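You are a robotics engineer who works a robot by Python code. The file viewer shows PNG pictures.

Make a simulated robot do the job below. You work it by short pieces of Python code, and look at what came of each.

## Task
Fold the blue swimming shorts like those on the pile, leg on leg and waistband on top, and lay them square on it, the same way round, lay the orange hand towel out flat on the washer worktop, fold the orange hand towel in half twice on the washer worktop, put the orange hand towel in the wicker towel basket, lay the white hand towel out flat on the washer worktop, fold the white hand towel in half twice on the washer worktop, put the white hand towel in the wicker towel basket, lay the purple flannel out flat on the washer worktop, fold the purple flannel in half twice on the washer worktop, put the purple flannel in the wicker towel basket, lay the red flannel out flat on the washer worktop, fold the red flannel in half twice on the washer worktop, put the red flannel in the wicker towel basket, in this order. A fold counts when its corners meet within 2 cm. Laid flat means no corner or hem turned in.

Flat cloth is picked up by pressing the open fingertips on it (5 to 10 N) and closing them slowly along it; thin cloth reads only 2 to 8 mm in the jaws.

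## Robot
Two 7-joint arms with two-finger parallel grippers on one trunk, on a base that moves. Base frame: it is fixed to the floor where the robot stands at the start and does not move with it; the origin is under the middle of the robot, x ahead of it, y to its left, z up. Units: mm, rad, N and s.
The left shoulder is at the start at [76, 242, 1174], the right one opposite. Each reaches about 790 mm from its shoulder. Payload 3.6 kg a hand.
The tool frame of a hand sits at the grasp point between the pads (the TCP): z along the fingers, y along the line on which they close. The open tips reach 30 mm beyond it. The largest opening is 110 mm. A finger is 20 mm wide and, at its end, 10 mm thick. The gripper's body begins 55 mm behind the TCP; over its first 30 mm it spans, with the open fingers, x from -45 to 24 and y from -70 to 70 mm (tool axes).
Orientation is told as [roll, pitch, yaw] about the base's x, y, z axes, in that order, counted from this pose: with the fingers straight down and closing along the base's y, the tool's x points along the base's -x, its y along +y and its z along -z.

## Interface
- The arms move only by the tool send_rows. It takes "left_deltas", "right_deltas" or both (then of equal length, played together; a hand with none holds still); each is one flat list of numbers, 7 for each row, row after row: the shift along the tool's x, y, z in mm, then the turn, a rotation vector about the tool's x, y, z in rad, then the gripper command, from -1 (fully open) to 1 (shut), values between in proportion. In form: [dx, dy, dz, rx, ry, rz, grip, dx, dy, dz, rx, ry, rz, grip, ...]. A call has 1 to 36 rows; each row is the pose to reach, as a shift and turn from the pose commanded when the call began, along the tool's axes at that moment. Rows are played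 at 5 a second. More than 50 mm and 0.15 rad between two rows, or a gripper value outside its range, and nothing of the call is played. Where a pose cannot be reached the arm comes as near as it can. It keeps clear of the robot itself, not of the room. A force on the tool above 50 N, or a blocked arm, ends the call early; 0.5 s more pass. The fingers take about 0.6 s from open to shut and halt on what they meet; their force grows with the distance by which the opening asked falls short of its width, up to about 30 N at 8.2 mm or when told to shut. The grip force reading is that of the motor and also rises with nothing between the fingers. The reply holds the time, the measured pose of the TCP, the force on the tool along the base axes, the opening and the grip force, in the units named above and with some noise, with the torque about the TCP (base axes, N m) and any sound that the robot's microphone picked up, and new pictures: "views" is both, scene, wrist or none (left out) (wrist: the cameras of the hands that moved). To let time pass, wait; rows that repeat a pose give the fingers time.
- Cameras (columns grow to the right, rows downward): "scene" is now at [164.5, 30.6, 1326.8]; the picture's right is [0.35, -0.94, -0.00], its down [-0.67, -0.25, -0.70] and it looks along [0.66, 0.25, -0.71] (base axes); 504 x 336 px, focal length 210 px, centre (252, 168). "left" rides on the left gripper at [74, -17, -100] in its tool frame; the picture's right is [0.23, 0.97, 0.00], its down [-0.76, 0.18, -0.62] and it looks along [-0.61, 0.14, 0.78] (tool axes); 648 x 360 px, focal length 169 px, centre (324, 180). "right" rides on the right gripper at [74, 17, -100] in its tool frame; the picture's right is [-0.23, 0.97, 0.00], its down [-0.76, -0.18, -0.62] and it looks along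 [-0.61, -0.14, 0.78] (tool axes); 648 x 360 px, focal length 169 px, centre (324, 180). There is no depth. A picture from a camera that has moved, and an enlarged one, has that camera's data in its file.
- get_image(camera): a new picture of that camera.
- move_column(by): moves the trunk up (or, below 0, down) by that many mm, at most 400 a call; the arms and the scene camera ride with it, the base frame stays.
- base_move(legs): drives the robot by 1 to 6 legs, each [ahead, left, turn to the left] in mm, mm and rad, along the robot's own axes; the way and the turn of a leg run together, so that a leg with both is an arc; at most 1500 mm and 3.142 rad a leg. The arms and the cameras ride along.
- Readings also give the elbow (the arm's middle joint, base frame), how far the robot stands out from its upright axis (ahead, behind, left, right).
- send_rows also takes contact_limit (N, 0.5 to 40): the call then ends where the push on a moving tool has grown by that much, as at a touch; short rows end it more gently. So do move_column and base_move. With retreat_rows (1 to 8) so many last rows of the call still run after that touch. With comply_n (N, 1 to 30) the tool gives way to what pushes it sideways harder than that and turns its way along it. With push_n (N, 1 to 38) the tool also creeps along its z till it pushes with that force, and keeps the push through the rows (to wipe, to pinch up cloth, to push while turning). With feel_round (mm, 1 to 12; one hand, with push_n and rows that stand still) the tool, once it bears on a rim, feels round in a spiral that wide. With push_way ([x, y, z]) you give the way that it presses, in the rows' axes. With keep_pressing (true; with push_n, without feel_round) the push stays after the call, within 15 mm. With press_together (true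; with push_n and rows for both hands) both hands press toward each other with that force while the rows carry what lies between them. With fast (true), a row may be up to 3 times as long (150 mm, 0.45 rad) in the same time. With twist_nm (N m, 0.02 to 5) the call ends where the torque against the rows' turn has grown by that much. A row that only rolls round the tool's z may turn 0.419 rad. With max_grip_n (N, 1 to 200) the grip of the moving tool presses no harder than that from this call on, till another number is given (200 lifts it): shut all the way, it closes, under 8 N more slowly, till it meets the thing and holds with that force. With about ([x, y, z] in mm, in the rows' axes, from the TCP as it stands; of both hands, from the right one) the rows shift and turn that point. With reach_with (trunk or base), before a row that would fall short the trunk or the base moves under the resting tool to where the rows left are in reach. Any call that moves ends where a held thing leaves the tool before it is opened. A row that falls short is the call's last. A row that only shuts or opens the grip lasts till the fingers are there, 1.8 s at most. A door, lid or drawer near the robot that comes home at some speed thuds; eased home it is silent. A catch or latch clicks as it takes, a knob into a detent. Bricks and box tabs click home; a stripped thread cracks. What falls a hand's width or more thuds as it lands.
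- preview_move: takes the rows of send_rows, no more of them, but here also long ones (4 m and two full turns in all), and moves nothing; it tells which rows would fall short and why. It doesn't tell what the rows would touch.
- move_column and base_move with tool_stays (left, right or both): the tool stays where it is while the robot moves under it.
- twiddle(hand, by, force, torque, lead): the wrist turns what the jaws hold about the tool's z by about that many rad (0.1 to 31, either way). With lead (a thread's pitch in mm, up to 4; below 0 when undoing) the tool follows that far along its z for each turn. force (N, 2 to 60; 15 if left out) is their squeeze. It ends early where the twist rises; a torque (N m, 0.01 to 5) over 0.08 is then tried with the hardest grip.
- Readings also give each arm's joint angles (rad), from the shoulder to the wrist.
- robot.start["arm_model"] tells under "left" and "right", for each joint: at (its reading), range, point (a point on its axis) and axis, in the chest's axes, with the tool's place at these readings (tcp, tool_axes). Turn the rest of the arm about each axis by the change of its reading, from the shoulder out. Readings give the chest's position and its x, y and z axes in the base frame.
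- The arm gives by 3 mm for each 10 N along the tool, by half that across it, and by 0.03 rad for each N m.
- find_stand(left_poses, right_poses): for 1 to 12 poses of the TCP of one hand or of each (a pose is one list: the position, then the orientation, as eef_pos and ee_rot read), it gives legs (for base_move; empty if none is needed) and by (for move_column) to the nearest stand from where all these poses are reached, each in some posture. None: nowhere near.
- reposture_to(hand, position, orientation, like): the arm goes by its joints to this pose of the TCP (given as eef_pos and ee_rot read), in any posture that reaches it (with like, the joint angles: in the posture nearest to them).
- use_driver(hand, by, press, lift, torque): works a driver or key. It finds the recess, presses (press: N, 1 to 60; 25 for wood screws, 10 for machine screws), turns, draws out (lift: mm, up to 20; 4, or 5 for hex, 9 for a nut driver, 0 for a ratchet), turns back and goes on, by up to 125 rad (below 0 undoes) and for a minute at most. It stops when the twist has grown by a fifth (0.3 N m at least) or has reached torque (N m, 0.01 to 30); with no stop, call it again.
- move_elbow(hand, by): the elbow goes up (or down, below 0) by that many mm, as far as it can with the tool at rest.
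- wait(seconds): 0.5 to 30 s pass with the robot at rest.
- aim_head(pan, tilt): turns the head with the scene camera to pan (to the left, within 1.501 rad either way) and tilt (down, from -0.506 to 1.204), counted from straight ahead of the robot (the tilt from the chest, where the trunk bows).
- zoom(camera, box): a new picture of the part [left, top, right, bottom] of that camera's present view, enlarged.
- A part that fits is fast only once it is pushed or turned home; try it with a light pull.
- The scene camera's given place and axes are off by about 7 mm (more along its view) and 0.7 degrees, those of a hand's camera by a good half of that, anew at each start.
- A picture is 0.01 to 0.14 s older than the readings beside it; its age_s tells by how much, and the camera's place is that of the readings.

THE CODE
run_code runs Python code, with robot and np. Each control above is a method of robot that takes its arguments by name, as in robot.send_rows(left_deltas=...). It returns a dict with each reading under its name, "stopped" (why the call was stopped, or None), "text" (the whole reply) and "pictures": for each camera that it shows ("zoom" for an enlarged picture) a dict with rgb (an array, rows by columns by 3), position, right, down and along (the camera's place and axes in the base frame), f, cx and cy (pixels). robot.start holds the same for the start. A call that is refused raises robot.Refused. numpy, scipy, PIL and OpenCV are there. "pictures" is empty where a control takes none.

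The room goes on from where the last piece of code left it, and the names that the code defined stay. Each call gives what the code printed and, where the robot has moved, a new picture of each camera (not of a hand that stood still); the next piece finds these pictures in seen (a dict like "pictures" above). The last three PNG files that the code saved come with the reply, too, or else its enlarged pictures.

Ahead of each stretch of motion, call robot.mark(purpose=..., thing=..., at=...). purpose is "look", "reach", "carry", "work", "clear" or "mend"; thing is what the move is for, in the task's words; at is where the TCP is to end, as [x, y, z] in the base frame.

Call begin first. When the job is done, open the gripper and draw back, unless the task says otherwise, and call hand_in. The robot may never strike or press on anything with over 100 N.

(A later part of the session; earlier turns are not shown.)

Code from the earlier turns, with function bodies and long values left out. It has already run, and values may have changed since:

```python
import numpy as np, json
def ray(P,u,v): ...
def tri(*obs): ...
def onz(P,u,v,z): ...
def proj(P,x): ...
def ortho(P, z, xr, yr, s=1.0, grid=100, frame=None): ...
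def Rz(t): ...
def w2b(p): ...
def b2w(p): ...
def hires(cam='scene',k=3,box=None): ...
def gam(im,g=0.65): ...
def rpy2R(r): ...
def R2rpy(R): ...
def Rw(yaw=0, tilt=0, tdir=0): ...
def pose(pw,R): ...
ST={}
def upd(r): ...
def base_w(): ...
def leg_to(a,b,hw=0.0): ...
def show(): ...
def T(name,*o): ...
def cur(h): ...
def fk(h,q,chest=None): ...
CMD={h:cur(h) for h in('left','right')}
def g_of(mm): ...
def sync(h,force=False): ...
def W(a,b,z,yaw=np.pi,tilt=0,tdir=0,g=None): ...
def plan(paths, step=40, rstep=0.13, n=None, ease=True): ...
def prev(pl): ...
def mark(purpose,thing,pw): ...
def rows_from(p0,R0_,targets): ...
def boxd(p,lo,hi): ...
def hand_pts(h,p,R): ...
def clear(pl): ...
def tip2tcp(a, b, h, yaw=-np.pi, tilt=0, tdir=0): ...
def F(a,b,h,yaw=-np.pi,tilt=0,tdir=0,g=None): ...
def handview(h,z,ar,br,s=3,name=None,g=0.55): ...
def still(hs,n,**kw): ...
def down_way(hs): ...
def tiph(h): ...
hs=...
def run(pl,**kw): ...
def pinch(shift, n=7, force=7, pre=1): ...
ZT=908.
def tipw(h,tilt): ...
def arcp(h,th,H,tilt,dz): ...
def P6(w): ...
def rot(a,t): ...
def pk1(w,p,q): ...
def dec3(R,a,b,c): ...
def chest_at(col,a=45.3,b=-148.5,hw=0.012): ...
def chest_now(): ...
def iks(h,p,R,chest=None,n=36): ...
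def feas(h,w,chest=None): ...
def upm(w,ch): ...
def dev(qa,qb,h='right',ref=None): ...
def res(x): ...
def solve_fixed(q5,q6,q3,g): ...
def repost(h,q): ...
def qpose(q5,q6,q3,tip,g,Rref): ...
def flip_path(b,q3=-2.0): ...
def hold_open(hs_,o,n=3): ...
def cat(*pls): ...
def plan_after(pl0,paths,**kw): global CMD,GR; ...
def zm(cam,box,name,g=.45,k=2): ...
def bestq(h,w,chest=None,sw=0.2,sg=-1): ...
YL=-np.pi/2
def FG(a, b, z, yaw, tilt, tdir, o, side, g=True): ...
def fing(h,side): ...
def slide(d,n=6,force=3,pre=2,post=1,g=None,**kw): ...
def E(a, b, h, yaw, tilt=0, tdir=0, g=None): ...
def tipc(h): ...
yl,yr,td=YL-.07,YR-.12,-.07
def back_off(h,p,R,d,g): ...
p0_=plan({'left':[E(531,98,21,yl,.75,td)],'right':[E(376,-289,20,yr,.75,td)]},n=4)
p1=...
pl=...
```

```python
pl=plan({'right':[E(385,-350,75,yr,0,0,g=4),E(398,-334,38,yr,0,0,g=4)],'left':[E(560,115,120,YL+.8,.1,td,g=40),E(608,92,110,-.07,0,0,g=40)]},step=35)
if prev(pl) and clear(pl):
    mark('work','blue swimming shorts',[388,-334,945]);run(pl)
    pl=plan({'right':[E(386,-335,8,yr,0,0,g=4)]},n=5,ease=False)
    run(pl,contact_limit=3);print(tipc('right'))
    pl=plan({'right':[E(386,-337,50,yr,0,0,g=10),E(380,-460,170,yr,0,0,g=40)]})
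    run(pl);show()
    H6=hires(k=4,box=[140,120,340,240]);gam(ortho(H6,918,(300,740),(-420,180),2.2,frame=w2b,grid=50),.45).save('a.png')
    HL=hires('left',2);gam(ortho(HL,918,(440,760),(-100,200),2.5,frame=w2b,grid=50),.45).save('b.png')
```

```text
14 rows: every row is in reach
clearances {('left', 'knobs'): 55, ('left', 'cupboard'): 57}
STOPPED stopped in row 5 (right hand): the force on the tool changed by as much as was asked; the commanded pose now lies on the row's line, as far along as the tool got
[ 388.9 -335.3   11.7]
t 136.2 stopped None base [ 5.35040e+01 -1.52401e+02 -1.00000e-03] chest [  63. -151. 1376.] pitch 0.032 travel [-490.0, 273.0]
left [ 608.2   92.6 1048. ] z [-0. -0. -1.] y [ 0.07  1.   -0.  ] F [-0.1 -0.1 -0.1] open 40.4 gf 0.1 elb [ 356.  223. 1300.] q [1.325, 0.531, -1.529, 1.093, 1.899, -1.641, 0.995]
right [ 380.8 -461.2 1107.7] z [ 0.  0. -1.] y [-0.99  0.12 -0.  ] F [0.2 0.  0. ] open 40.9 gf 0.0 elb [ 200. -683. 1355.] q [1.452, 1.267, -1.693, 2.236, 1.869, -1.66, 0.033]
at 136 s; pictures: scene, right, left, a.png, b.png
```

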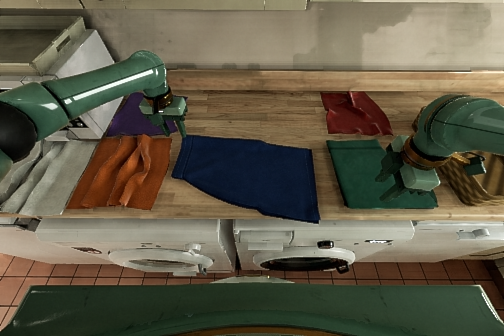

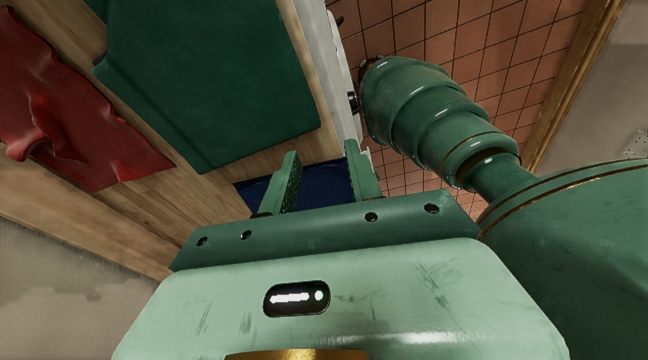

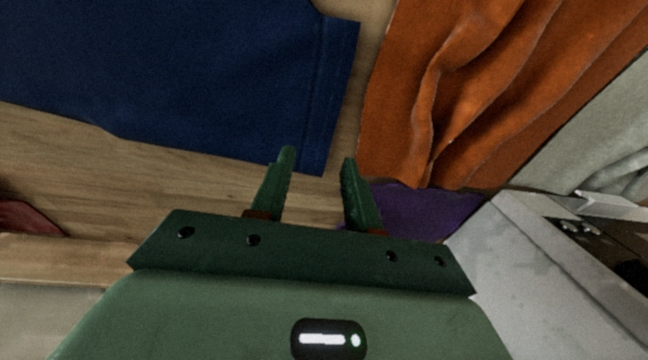

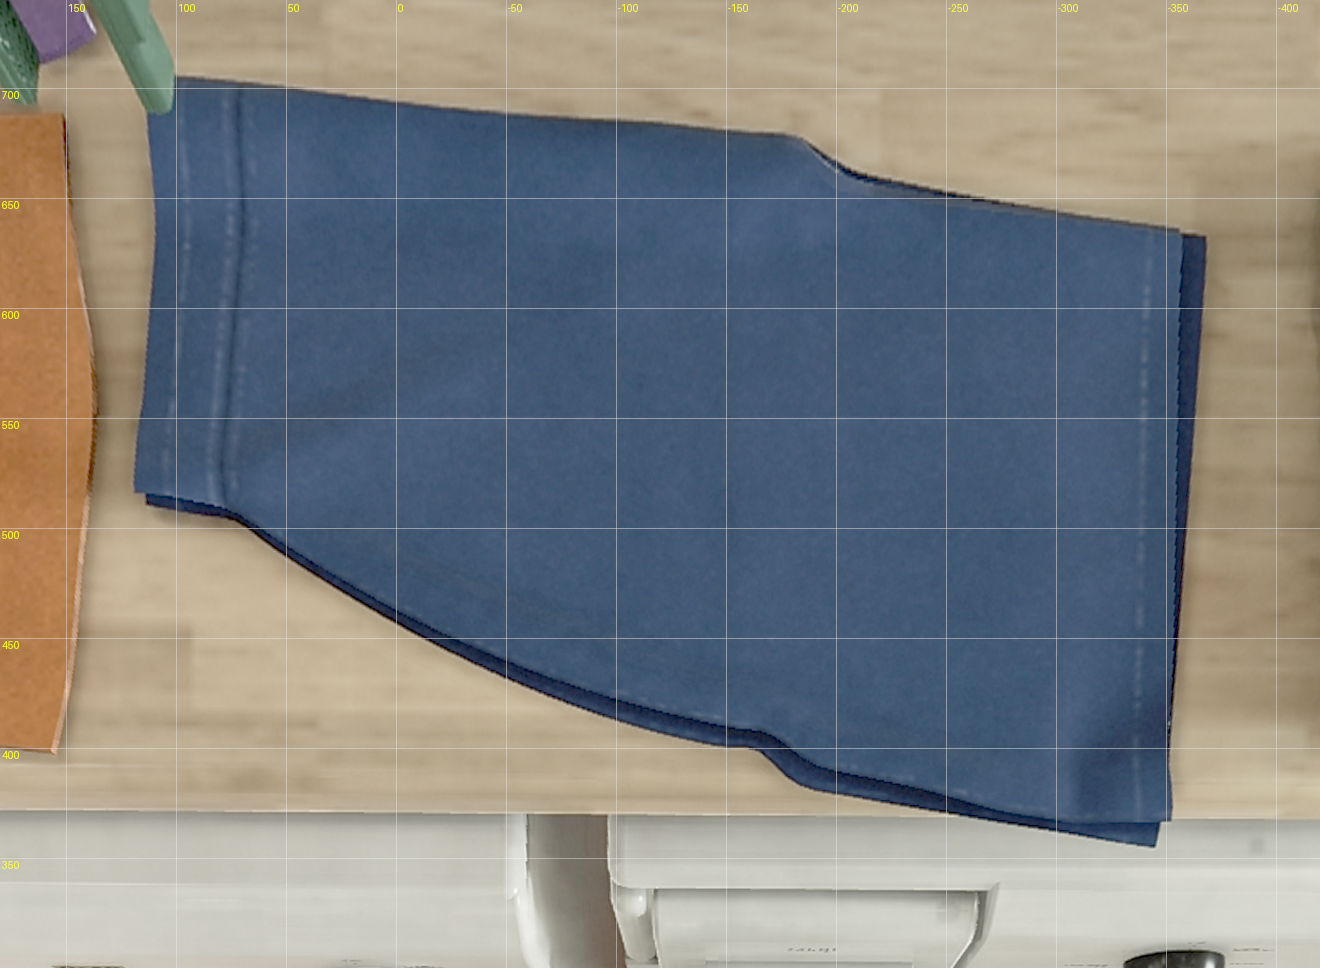

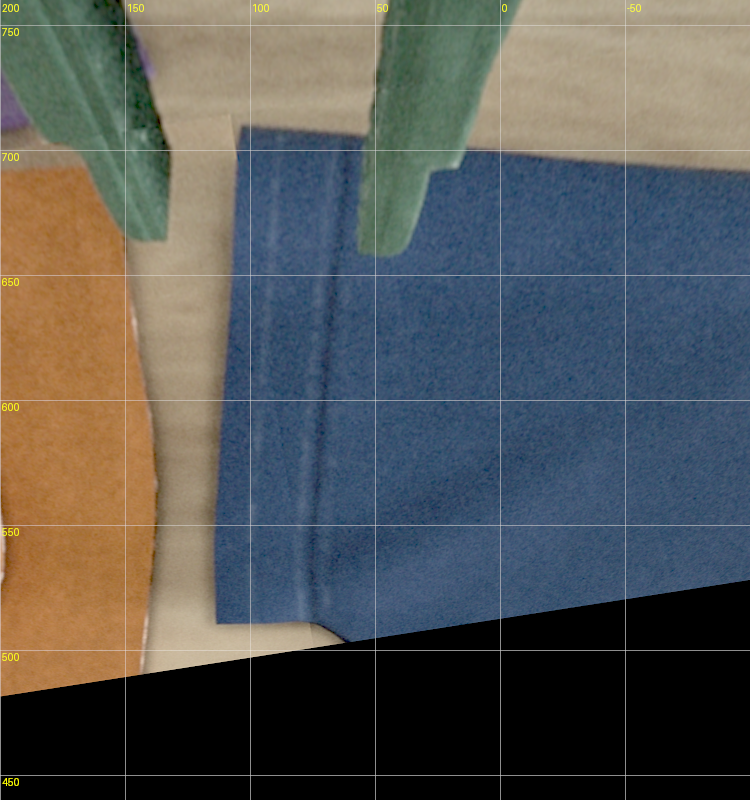

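```python
mark('reach','blue swimming shorts',[605,88,945])
r=upd(robot.move_column(by=-180,tool_stays='both'))
r=upd(robot.base_move(legs=[leg_to(50,-395)],tool_stays='left'));show()
for h in hs: sync(h,True)
tb=np.pi/2-.07   # lean direction: fingers toward +b
pl=plan({'left':[E(604,86,20,-.07,.08,tb+np.pi,g=40)]},step=25)
test=plan_after(pl,{'left':[E(602,50,80,-.07,.1,tb+np.pi),E(597,-40,160,-.07,0,tb),E(590,-160,205,-.07,.1,tb),E(582,-290,150,-.07,.4,tb),E(575,-386,35,-.07,.6,tb)]})
prev(test);clear(test)
```

```text
t 144.9 stopped None base [ 4.66330e+01 -3.91681e+02 -4.00000e-03] chest [  98. -389. 1197.] pitch 0.139 travel [-310.0, 453.0]
left [ 609.2   96.4 1047.7] z [-0. -0. -1.] y [ 0.07  1.   -0.  ] F [-0.1 -0.1 -0.1] open 40.4 gf 0.1 elb [ 323.   89. 1199.] q [1.709, 0.949, -1.4, 1.028, 2.222, -2.129, 0.737]
right [ 376.7 -699.  1107.4] z [-0.  0. -1.] y [-0.99  0.12  0.  ] F [ 0.1  0.2 -0.1] open 40.9 gf 0.0 elb [ 212. -927. 1230.] q [2.049, 1.33, -1.529, 2.342, 2.684, -2.222, 0.382]
24 rows: every row is in reach
clearances {('left', 'cupboard'): 28}
at 145 s; pictures: scene, right, left
```

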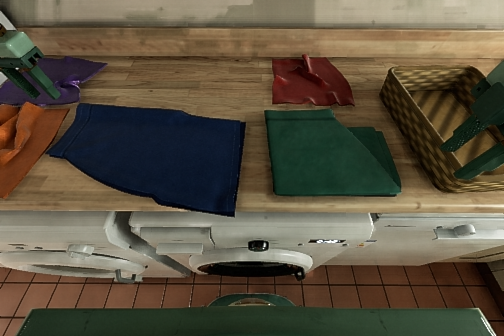

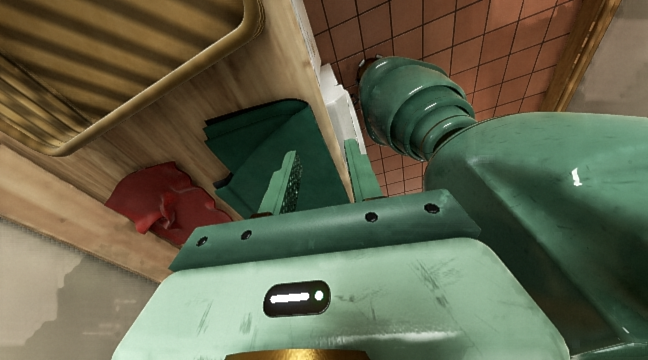

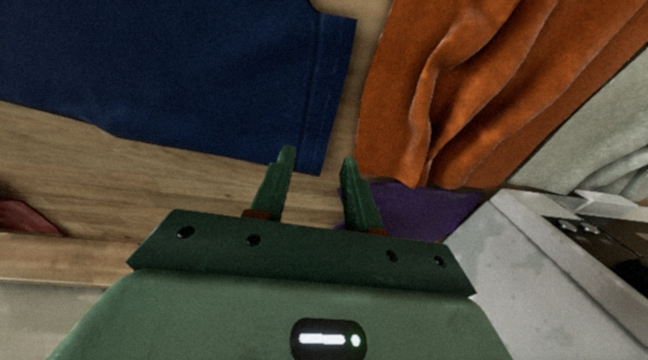

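```python
HP=hires(k=4,box=[240,40,504,210]);gam(ortho(HP,931,(340,760),(-820,-380),2.2,frame=w2b,grid=50),.45).save('a.png')
run(pl)
r=run(still(['left'],5),push_n=7,push_way=down_way(['left']));show();print(tipc('left'),b2w(ST['left_ft_torque']))
ZL=zm('left',[240,100,400,190],'b.png')
```

```text
t 147.9 stopped None base [ 4.66630e+01 -3.91586e+02 -6.00000e-03] chest [  97. -389. 1197.] pitch 0.139 travel [-310.0, 453.0]
left [603.9  87.3 945.4] z [-0.01 -0.07 -1.  ] y [ 0.07  0.99 -0.07] F [0.6 0.5 2. ] open 40.4 gf 0.1 elb [ 316.   90. 1153.] q [1.473, 0.958, -1.353, 1.03, 2.103, -1.847, 0.571]
right [ 376.5 -699.2 1107.4] z [-0.  0. -1.] y [-0.99  0.12  0.  ] F [0.4 0.1 0. ] open 40.9 gf 0.0 elb [ 212. -927. 1230.] q [2.049, 1.33, -1.529, 2.342, 2.684, -2.222, 0.382]
[603.7  85.    7.5] [ 0.03815388 -0.01201173  0.01      ]
at 148 s; pictures: scene, left, a.png, b.png
```

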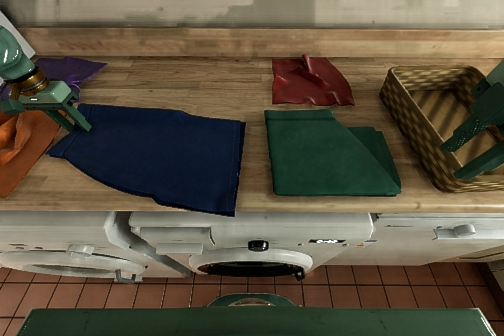

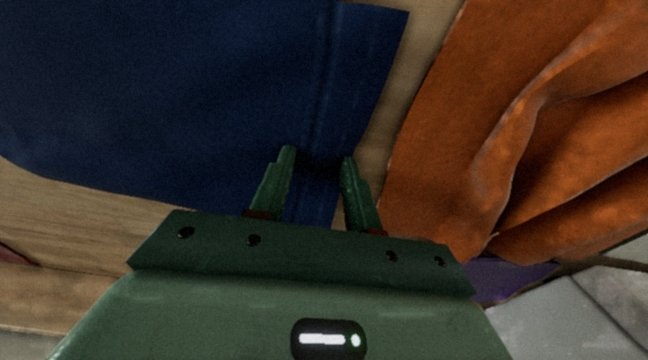

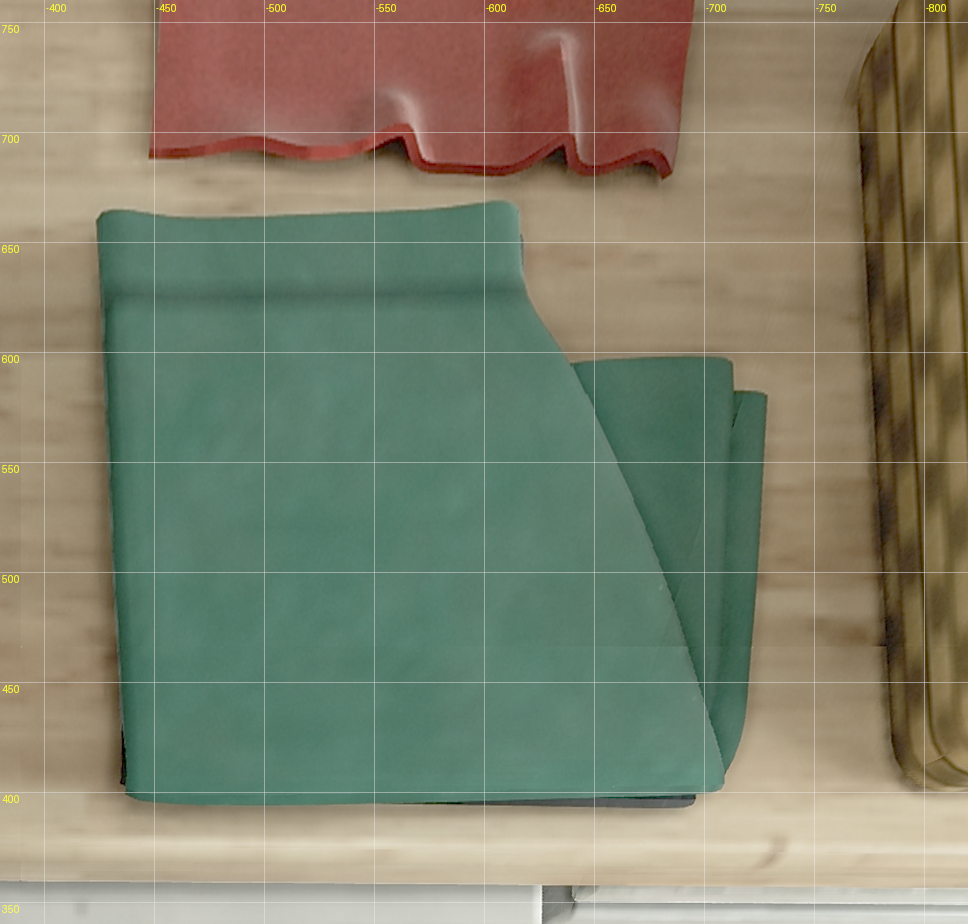

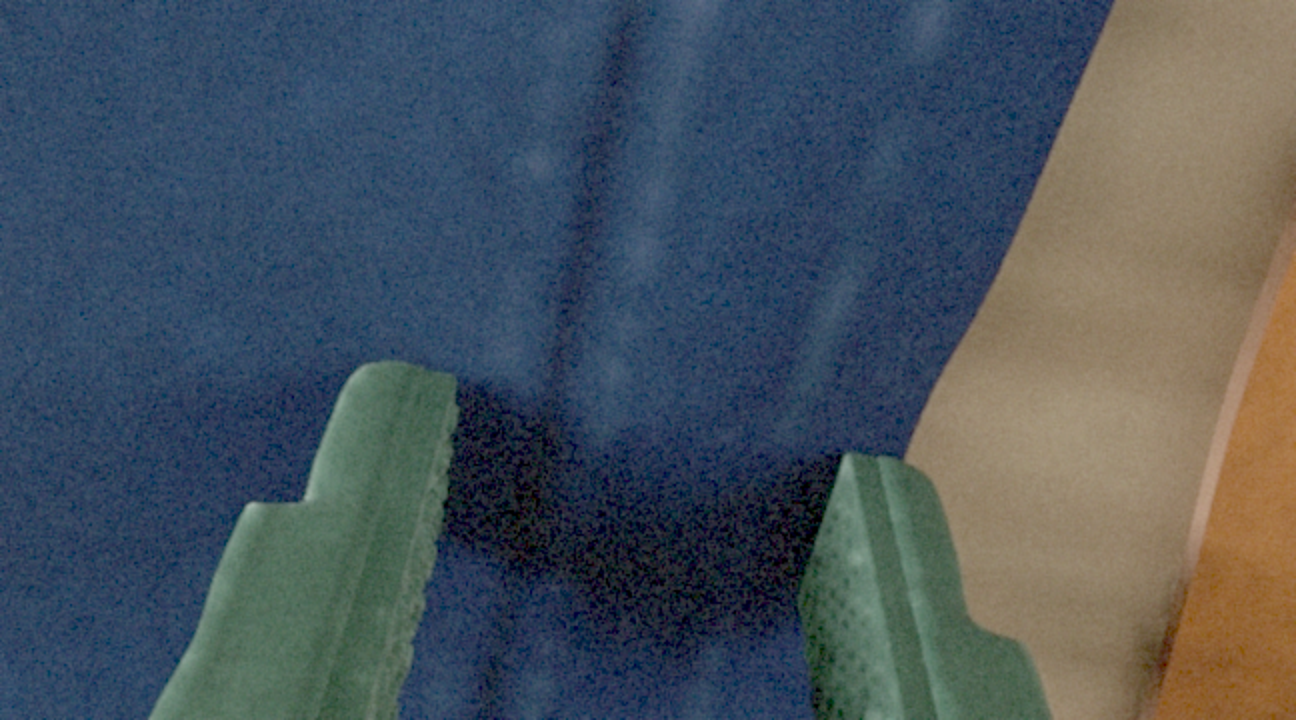

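```python
mark('work','blue swimming shorts',[603,74,945])
r=pinch({'left':(-1,-13)},n=6,force=8,pre=3);show();print(tipc('left'))
ZL=zm('left',[220,80,420,192],'a.png');zm('scene',[20,70,140,170],'b.png')
```

```text
t 150.2 stopped None base [ 4.66630e+01 -3.91586e+02 -6.00000e-03] chest [  97. -390. 1197.] pitch 0.139 travel [-310.0, 453.0]
left [603.3  76.  944.7] z [-0.01 -0.08 -1.  ] y [ 0.07  0.99 -0.08] F [0.2 2.6 7.7] open 5.2 gf 4.5 elb [ 315.   92. 1152.] q [1.468, 0.962, -1.353, 1.072, 2.101, -1.838, 0.609]
right [ 376.2 -699.  1107.6] z [ 0.  0. -1.] y [-0.99  0.12  0.  ] F [0.1 0.1 0. ] open 40.9 gf 0.1 elb [ 212. -927. 1230.] q [2.049, 1.33, -1.529, 2.342, 2.684, -2.222, 0.382]
[603.1  73.5   6.8]
at 150 s; pictures: scene, left, a.png, b.png
```

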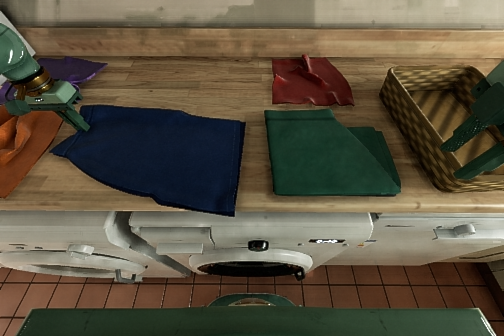

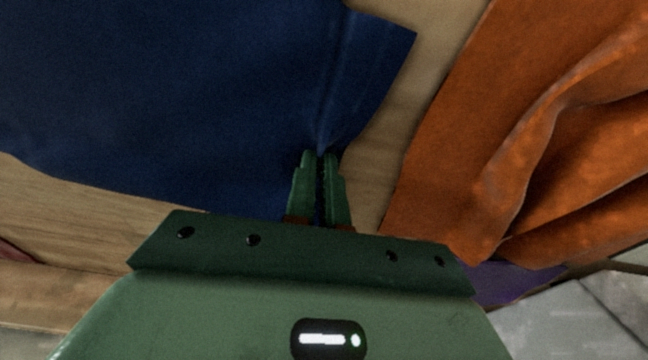

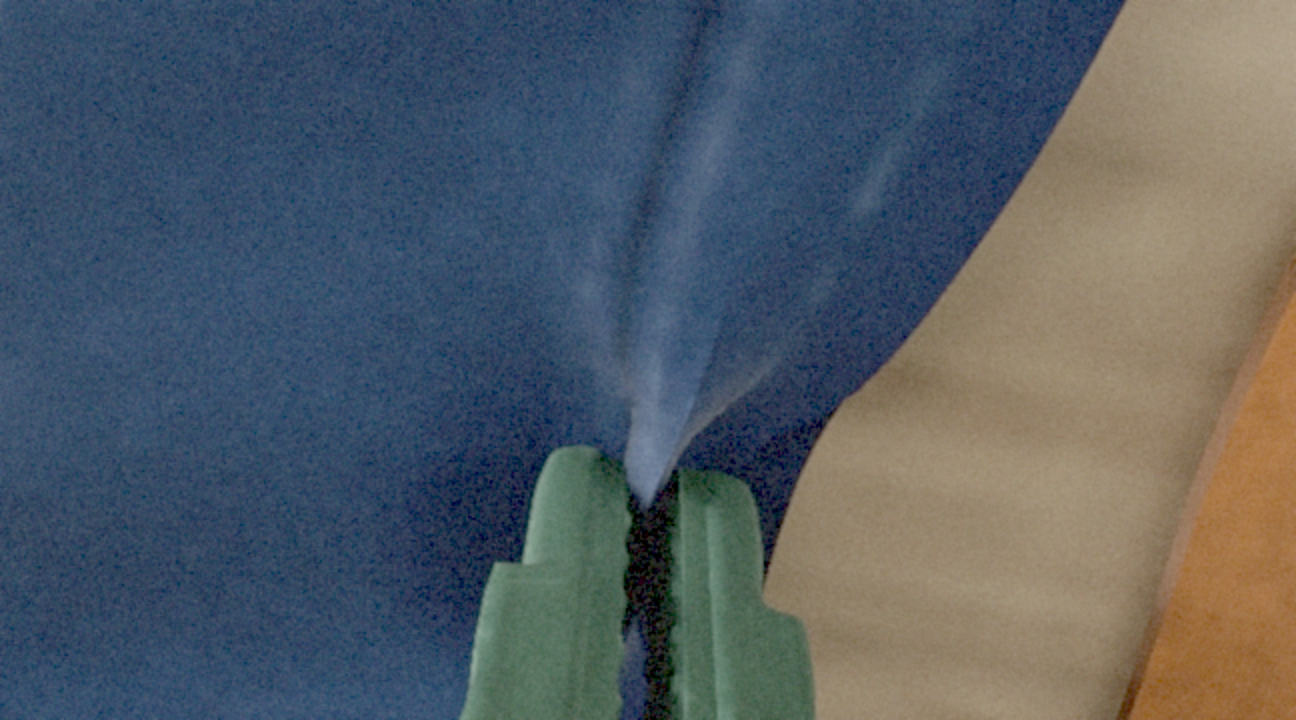

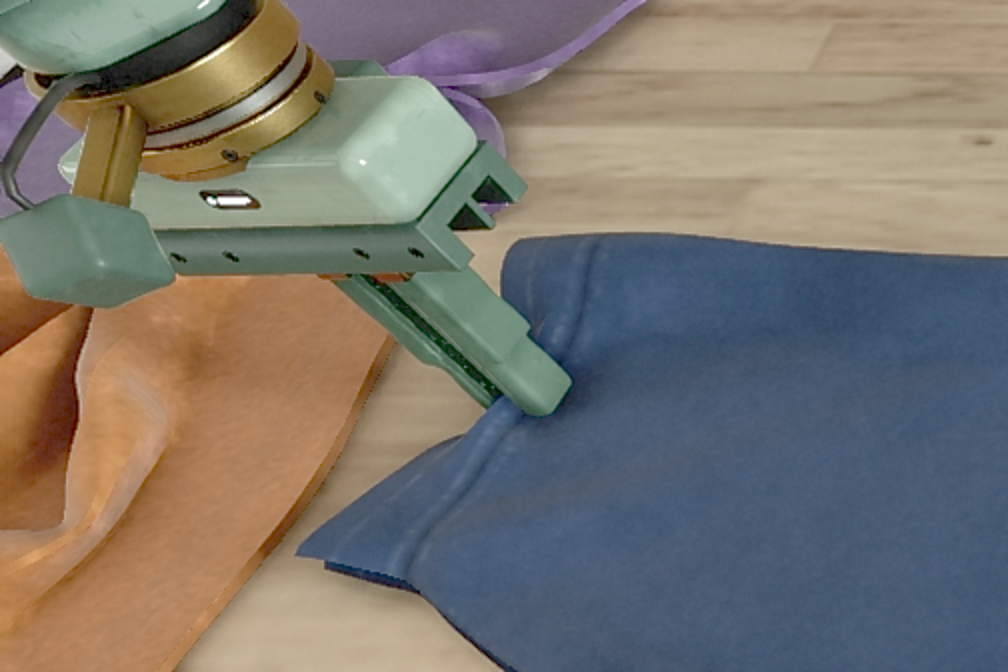

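```python
r=upd(robot.wait(seconds=0.5));show();print(r['text'][-300:])
ZL=zm('left',[270,120,378,180],'a.png')
```

```text
t 150.7 stopped None base [ 4.66630e+01 -3.91586e+02 -6.00000e-03] chest [  97. -390. 1197.] pitch 0.139 travel [-310.0, 453.0]
left [603.3  76.  944.7] z [-0.01 -0.08 -1.  ] y [ 0.07  0.99 -0.08] F [0.5 2.7 7.9] open 5.2 gf 3.2 elb [ 315.   92. 1152.] q [1.468, 0.962, -1.353, 1.072, 2.101, -1.836, 0.609]
right [ 376.3 -699.1 1107.6] z [ 0.  0. -1.] y [-0.99  0.12  0.  ] F [0.  0.  0.1] open 40.9 gf 0.1 elb [ 212. -927. 1230.] q [2.049, 1.33, -1.529, 2.342, 2.684, -2.222, 0.382]
-310.0, 453.0]
robot x, y, heading: [162.1, -359.5, 0.299]
stands out: [620.0, 310.0, 550.0, 600.0]
chest position: [209.5, -342.4, 1197.0]
chest axes: [[0.9453, 0.2953, -0.1383], [-0.2982, 0.9545, 0.0002], [0.1321, 0.0411, 0.9904]]
head pan, tilt: [0.002, 0.979]
stops so far: 1, the hardest at 57 N
at 151 s; pictures: scene, a.png
```

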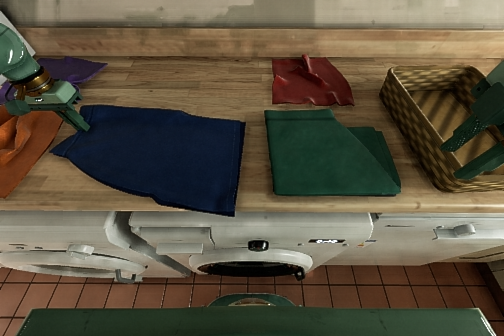

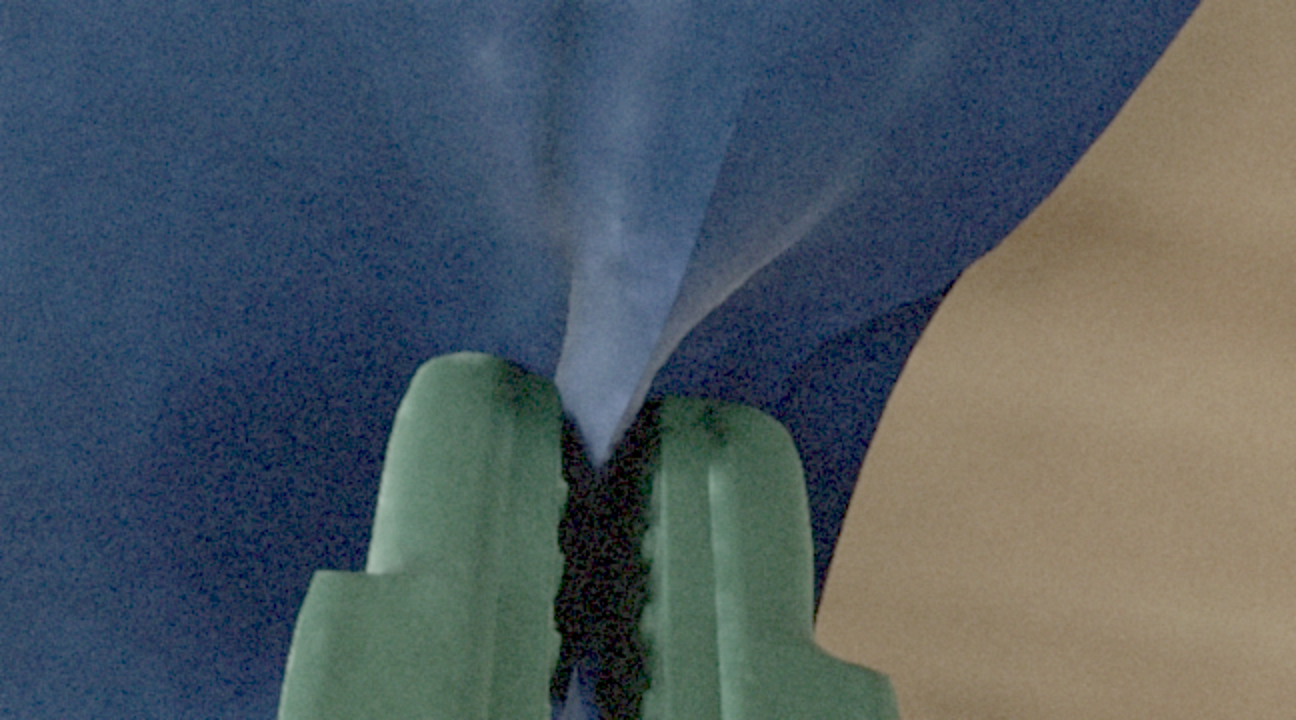

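```python
mark('mend','blue swimming shorts',[604,82,945])
r=slide({'left':(1,12)},n=5,force=5,pre=0,post=1,g={'left':42})
pl=plan({'left':[E(604,86,22,-.07,.08,tb+np.pi,g=50),E(603,80,22,-.07,.09,tb+np.pi,g=78)]},n=4)
run(pl);show()
HL=hires('left',2);gam(ortho(HL,916,(500,720),(-20,180),4,frame=w2b,grid=20),.45).save('a.png');zm('scene',[20,70,140,170],'b.png')
```

```text
t 153.1 stopped None base [ 4.66630e+01 -3.91586e+02 -6.00000e-03] chest [  98. -389. 1197.] pitch 0.139 travel [-310.0, 453.0]
left [602.9  83.3 958.5] z [-0.01 -0.09 -1.  ] y [ 0.07  0.99 -0.09] F [-0.1  0.  -0.1] open 78.1 gf 0.1 elb [ 315.   92. 1158.] q [1.492, 0.967, -1.342, 1.052, 2.131, -1.887, 0.611]
right [ 376.8 -698.9 1107.6] z [-0.  0. -1.] y [-0.99  0.12  0.  ] F [ 0.2 -0.4  0.1] open 40.9 gf 0.0 elb [ 212. -927. 1230.] q [2.049, 1.33, -1.529, 2.342, 2.684, -2.224, 0.382]
at 153 s; pictures: scene, left, a.png, b.png
```

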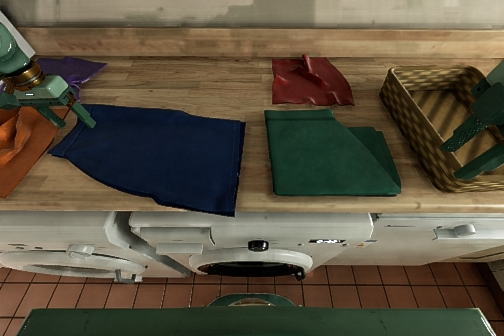

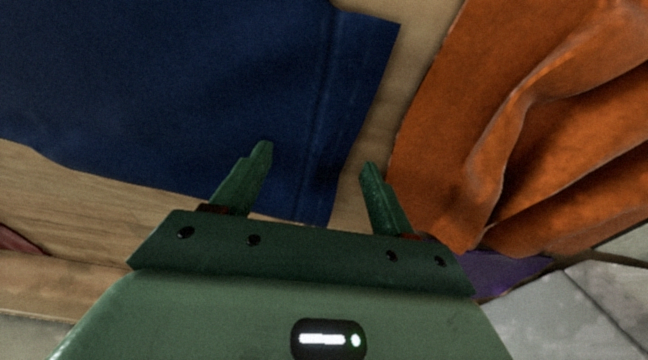

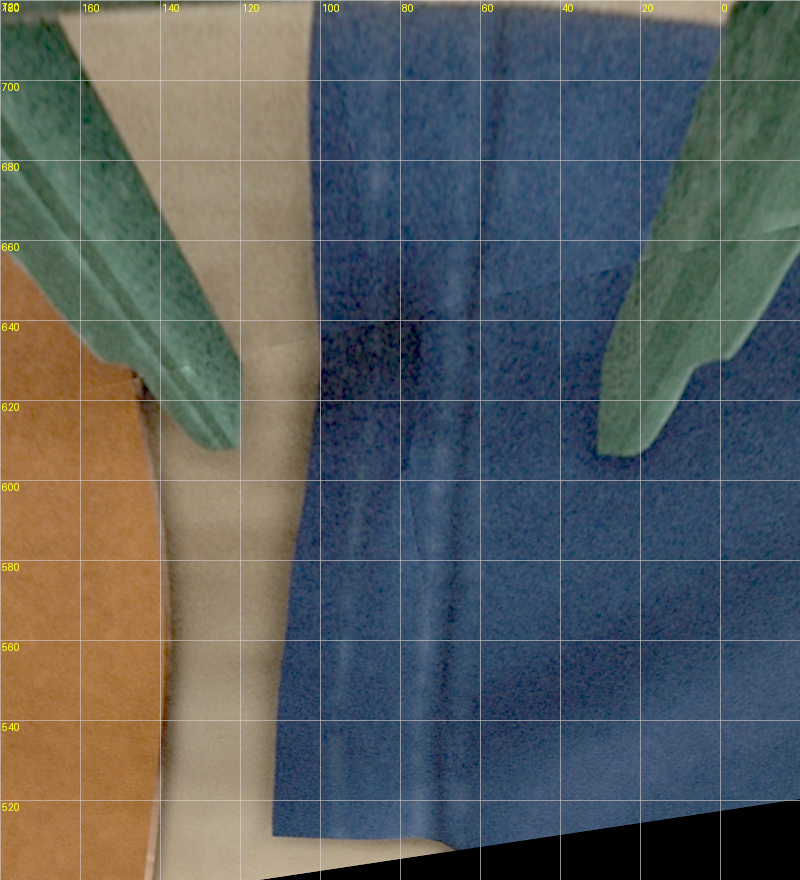

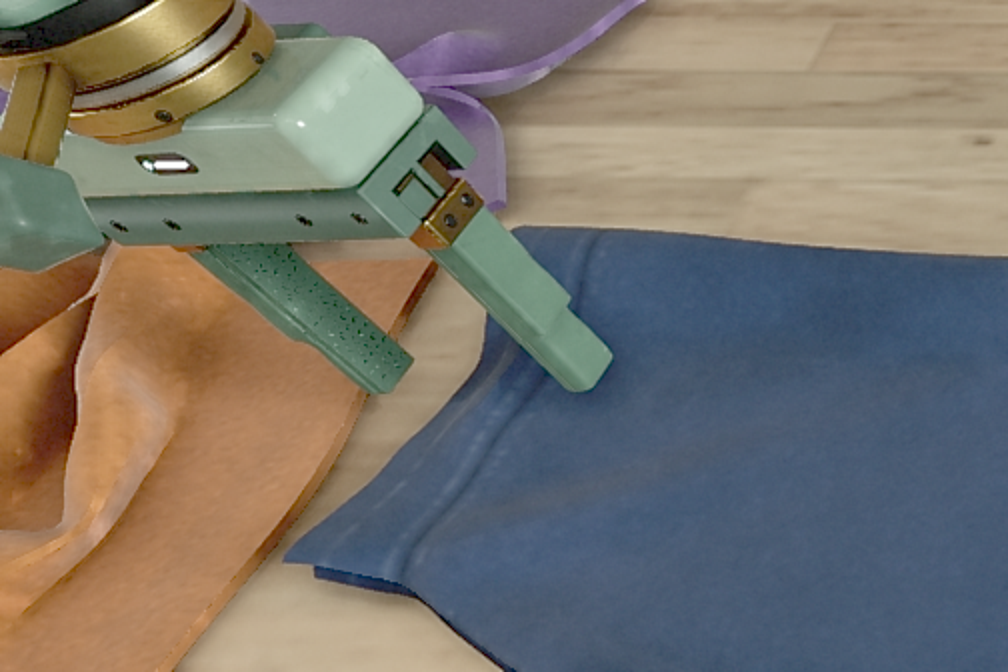

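```python
def share(h):
    p,R=cur(h);Fv=np.array(ST[h+'_ft_force']);M=np.array(ST[h+'_ft_torque']);Ft=R.T@Fv;Mt=R.T@M
    y=(Mt[0]*1000+30*Ft[1])/Ft[2]   # load centre along tool y, mm
    return round(float(y),1),round(float(-Ft[2]),1)
pl=plan({'left':[FG(601,38,ZT+13,-.07,.095,tb+np.pi,72,-1)]},n=2);run(pl)
r=run(still(['left'],7),push_n=8,push_way=down_way(['left']));show();print(fing('left',-1),fing('left',1),share('left'))
```

```text
t 155.8 stopped None base [ 4.66630e+01 -3.91586e+02 -6.00000e-03] chest [  97. -390. 1197.] pitch 0.139 travel [-310.0, 453.0]
left [604.   76.9 942.7] z [-0.01 -0.08 -1.  ] y [ 0.07  0.99 -0.08] F [ 0.1 -0.4  8. ] open 71.9 gf 0.0 elb [ 316.   90. 1150.] q [1.457, 0.956, -1.34, 1.054, 2.101, -1.84, 0.597]
right [ 376.2 -699.6 1107.2] z [ 0.  0. -1.] y [-0.99  0.12  0.  ] F [ 0.3 -0.2  0.2] open 40.9 gf 0.1 elb [ 212. -927. 1230.] q [2.047, 1.33, -1.529, 2.342, 2.683, -2.222, 0.382]
[601.4  38.6 915.9] [606.2 110.1 909.8] (47.6, 7.9)
at 156 s; pictures: scene, left
```

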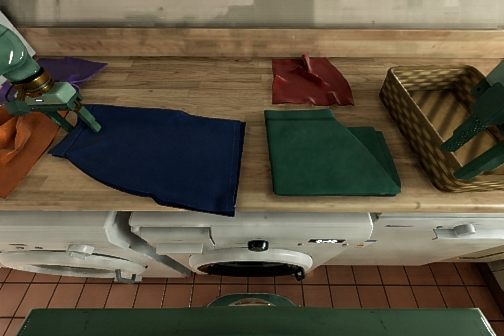

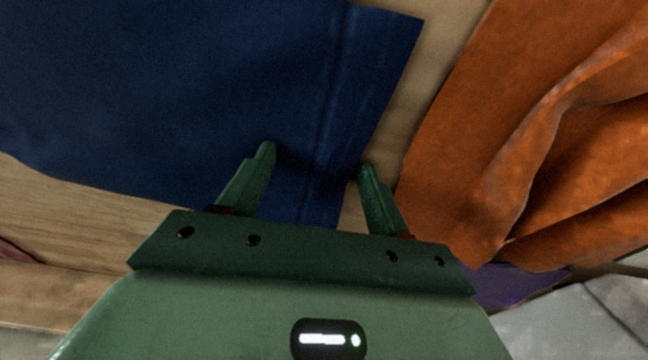

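```python
zc=b2w(CMD['left'][0])[2]
w=W(*b2w(CMD['left'][0]),-.07,.04,tb+np.pi);w['p'][1]-=1
pl=plan({'left':[w]},n=2,ease=False);pl={'left':pl['left']+[pl['left'][-1]]*4}
r=run(pl,push_n=8,push_way=down_way(['left']));show();print(fing('left',-1),fing('left',1),share('left'))
```

```text
t 157.2 stopped None base [ 4.66630e+01 -3.91586e+02 -4.00000e-03] chest [  97. -390. 1197.] pitch 0.139 travel [-310.0, 453.0]
left [603.8  75.7 941. ] z [-0.01 -0.05 -1.  ] y [ 0.07  1.   -0.05] F [0.6 1.1 8.7] open 72.0 gf 0.1 elb [ 316.   90. 1150.] q [1.459, 0.956, -1.351, 1.087, 2.063, -1.833, 0.627]
right [ 376.1 -699.4 1107.3] z [ 0.  0. -1.] y [-0.99  0.12  0.  ] F [0.2 0.  0. ] open 40.9 gf 0.1 elb [ 212. -927. 1230.] q [2.047, 1.33, -1.529, 2.342, 2.683, -2.222, 0.382]
[601.2  38.4 912.7] [606.1 110.2 909.3] (2.8, 8.7)
at 157 s; pictures: scene
```

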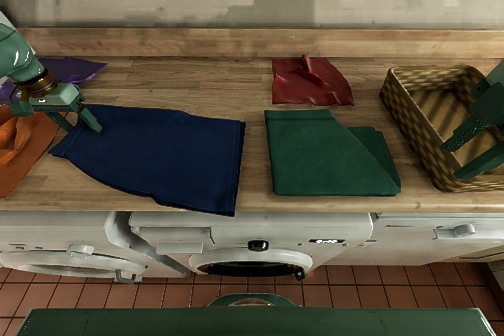

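```python
mark('work','blue swimming shorts',[603,45,942])
f0=fing('left',-1);rows=[]
for o in(66,58,50,42,34,26,18,12):
    tl=min(.12,3.1/(o+5));w=FG(f0[0],f0[1],f0[2],-.07,tl,tb+np.pi,o,-1);rows.append((w2b(w['p']),Rw(w['yaw'],w['tilt'],w['tdir']),g_of(o)))
rows+=[(rows[-1][0],rows[-1][1],1.0)]*3
r=run({'left':rows},push_n=8,push_way=down_way(['left']));show();print(fing('left',-1),fing('left',1),share('left'))
ZL=zm('left',[220,80,420,192],'a.png');zm('scene',[20,70,140,170],'b.png')
```

```text
t 159.8 stopped None base [ 4.66630e+01 -3.91586e+02 -6.00000e-03] chest [  97. -390. 1197.] pitch 0.139 travel [-310.0, 453.0]
left [601.8  49.  941.4] z [-0.01 -0.12 -0.99] y [ 0.07  0.99 -0.12] F [0.6 2.4 7.1] open 13.5 gf 30.0 elb [ 314.   92. 1148.] q [1.445, 0.962, -1.337, 1.141, 2.121, -1.824, 0.667]
right [ 376.3 -699.3 1107.3] z [ 0.  0. -1.] y [-0.99  0.12  0.  ] F [0.3 0.  0.2] open 40.9 gf 0.0 elb [ 212. -927. 1230.] q [2.049, 1.33, -1.529, 2.342, 2.684, -2.222, 0.382]
[601.2  38.8 912.4] [602.1  52.2 910.8] (-3.0, 7.3)
at 160 s; pictures: scene, left, a.png, b.png
```

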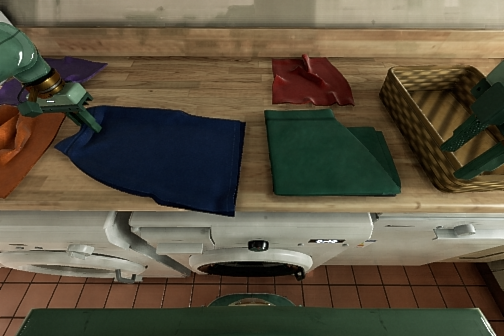

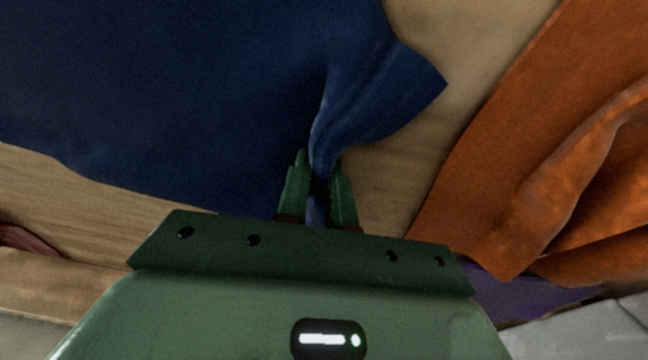

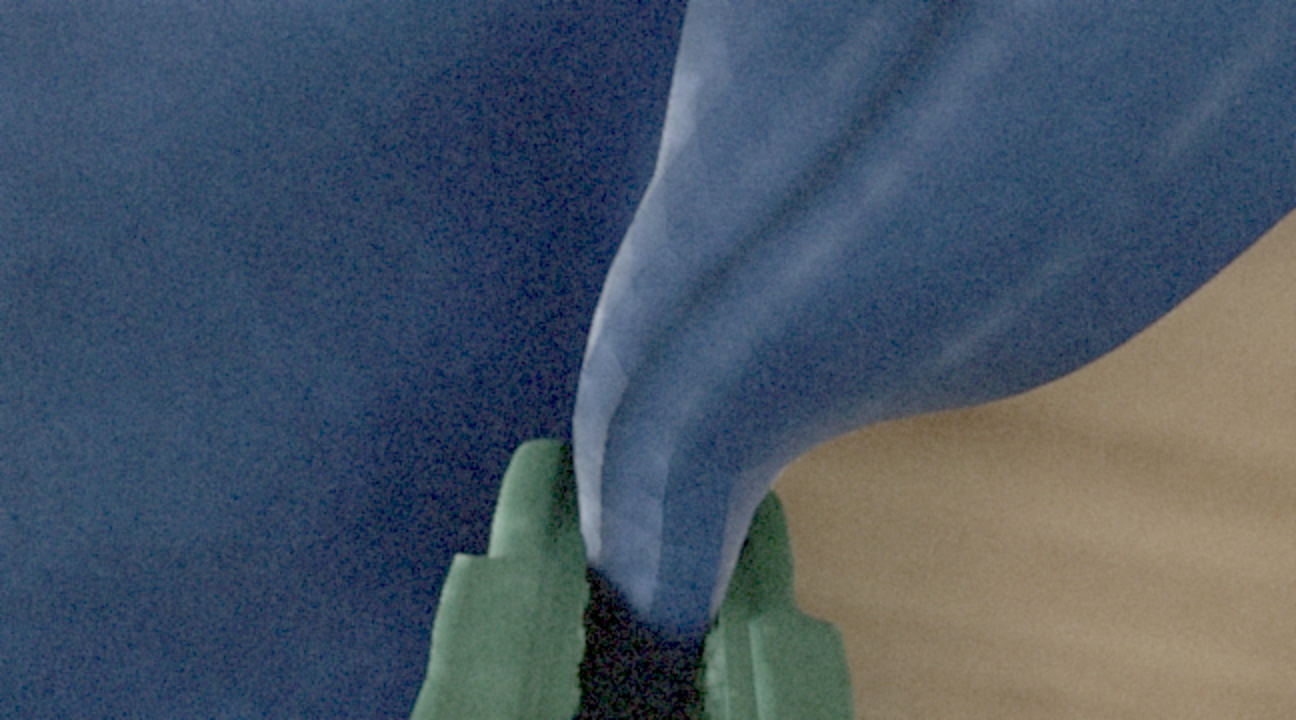

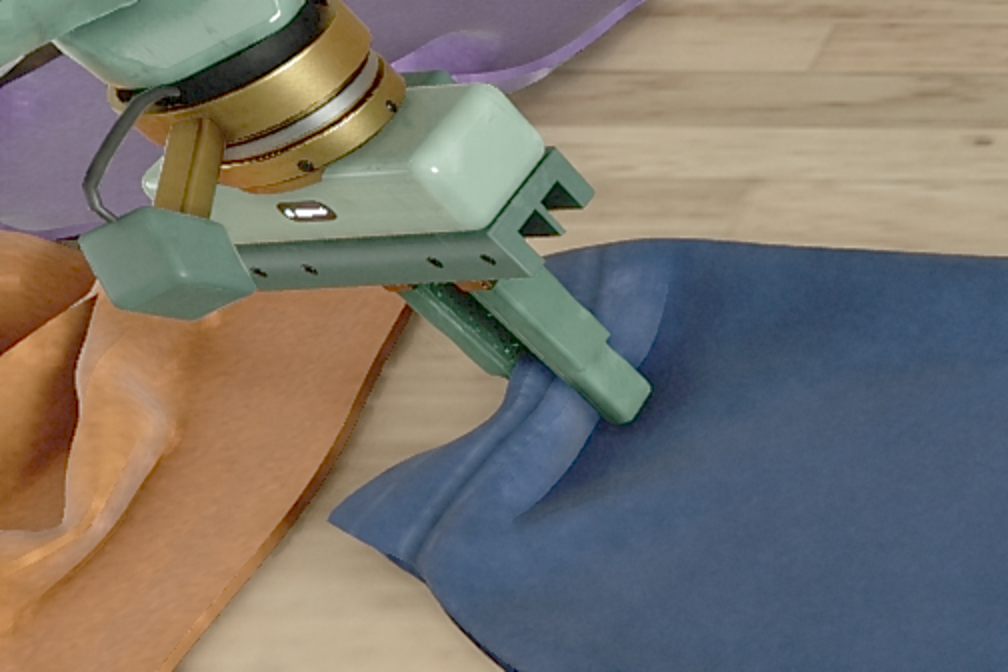

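```python
pl=plan({'left':[E(600,32,55,-.07,.15,tb+np.pi),E(596,-30,135,-.07,.1,tb+np.pi),E(589,-140,182,-.07,.1,tb)]},step=28)
if prev(pl) and clear(pl):
    mark('work','blue swimming shorts',b2w(pl['left'][-1][0]));run(pl);show()
    zm('scene',[40,20,270,220],'a.png',k=2.4);HL=hires('left',2);gam(HL['rgb'],.45).save('b.png');zm('right',[180,110,400,230],'c.png')
```

```text
12 rows: every row is in reach
clearances {('left', 'cupboard'): 34}
t 162.7 stopped None base [ 4.66630e+01 -3.91586e+02 -4.00000e-03] chest [  97. -389. 1197.] pitch 0.139 travel [-310.0, 453.0]
left [ 588.5 -143.1 1116.6] z [-0.    0.1  -0.99] y [0.07 0.99 0.1 ] F [-0.1  0.1 -1. ] open 12.5 gf 28.7 elb [ 372.   25. 1258.] q [1.955, 0.675, -1.59, 1.473, 2.489, -2.251, 1.536]
right [ 376.6 -699.2 1107.3] z [-0.  0. -1.] y [-0.99  0.12  0.  ] F [ 0.3 -0.1  0.1] open 40.9 gf 0.0 elb [ 212. -927. 1230.] q [2.049, 1.33, -1.529, 2.342, 2.684, -2.224, 0.382]
at 163 s; pictures: scene, left, a.png, b.png, c.png
```

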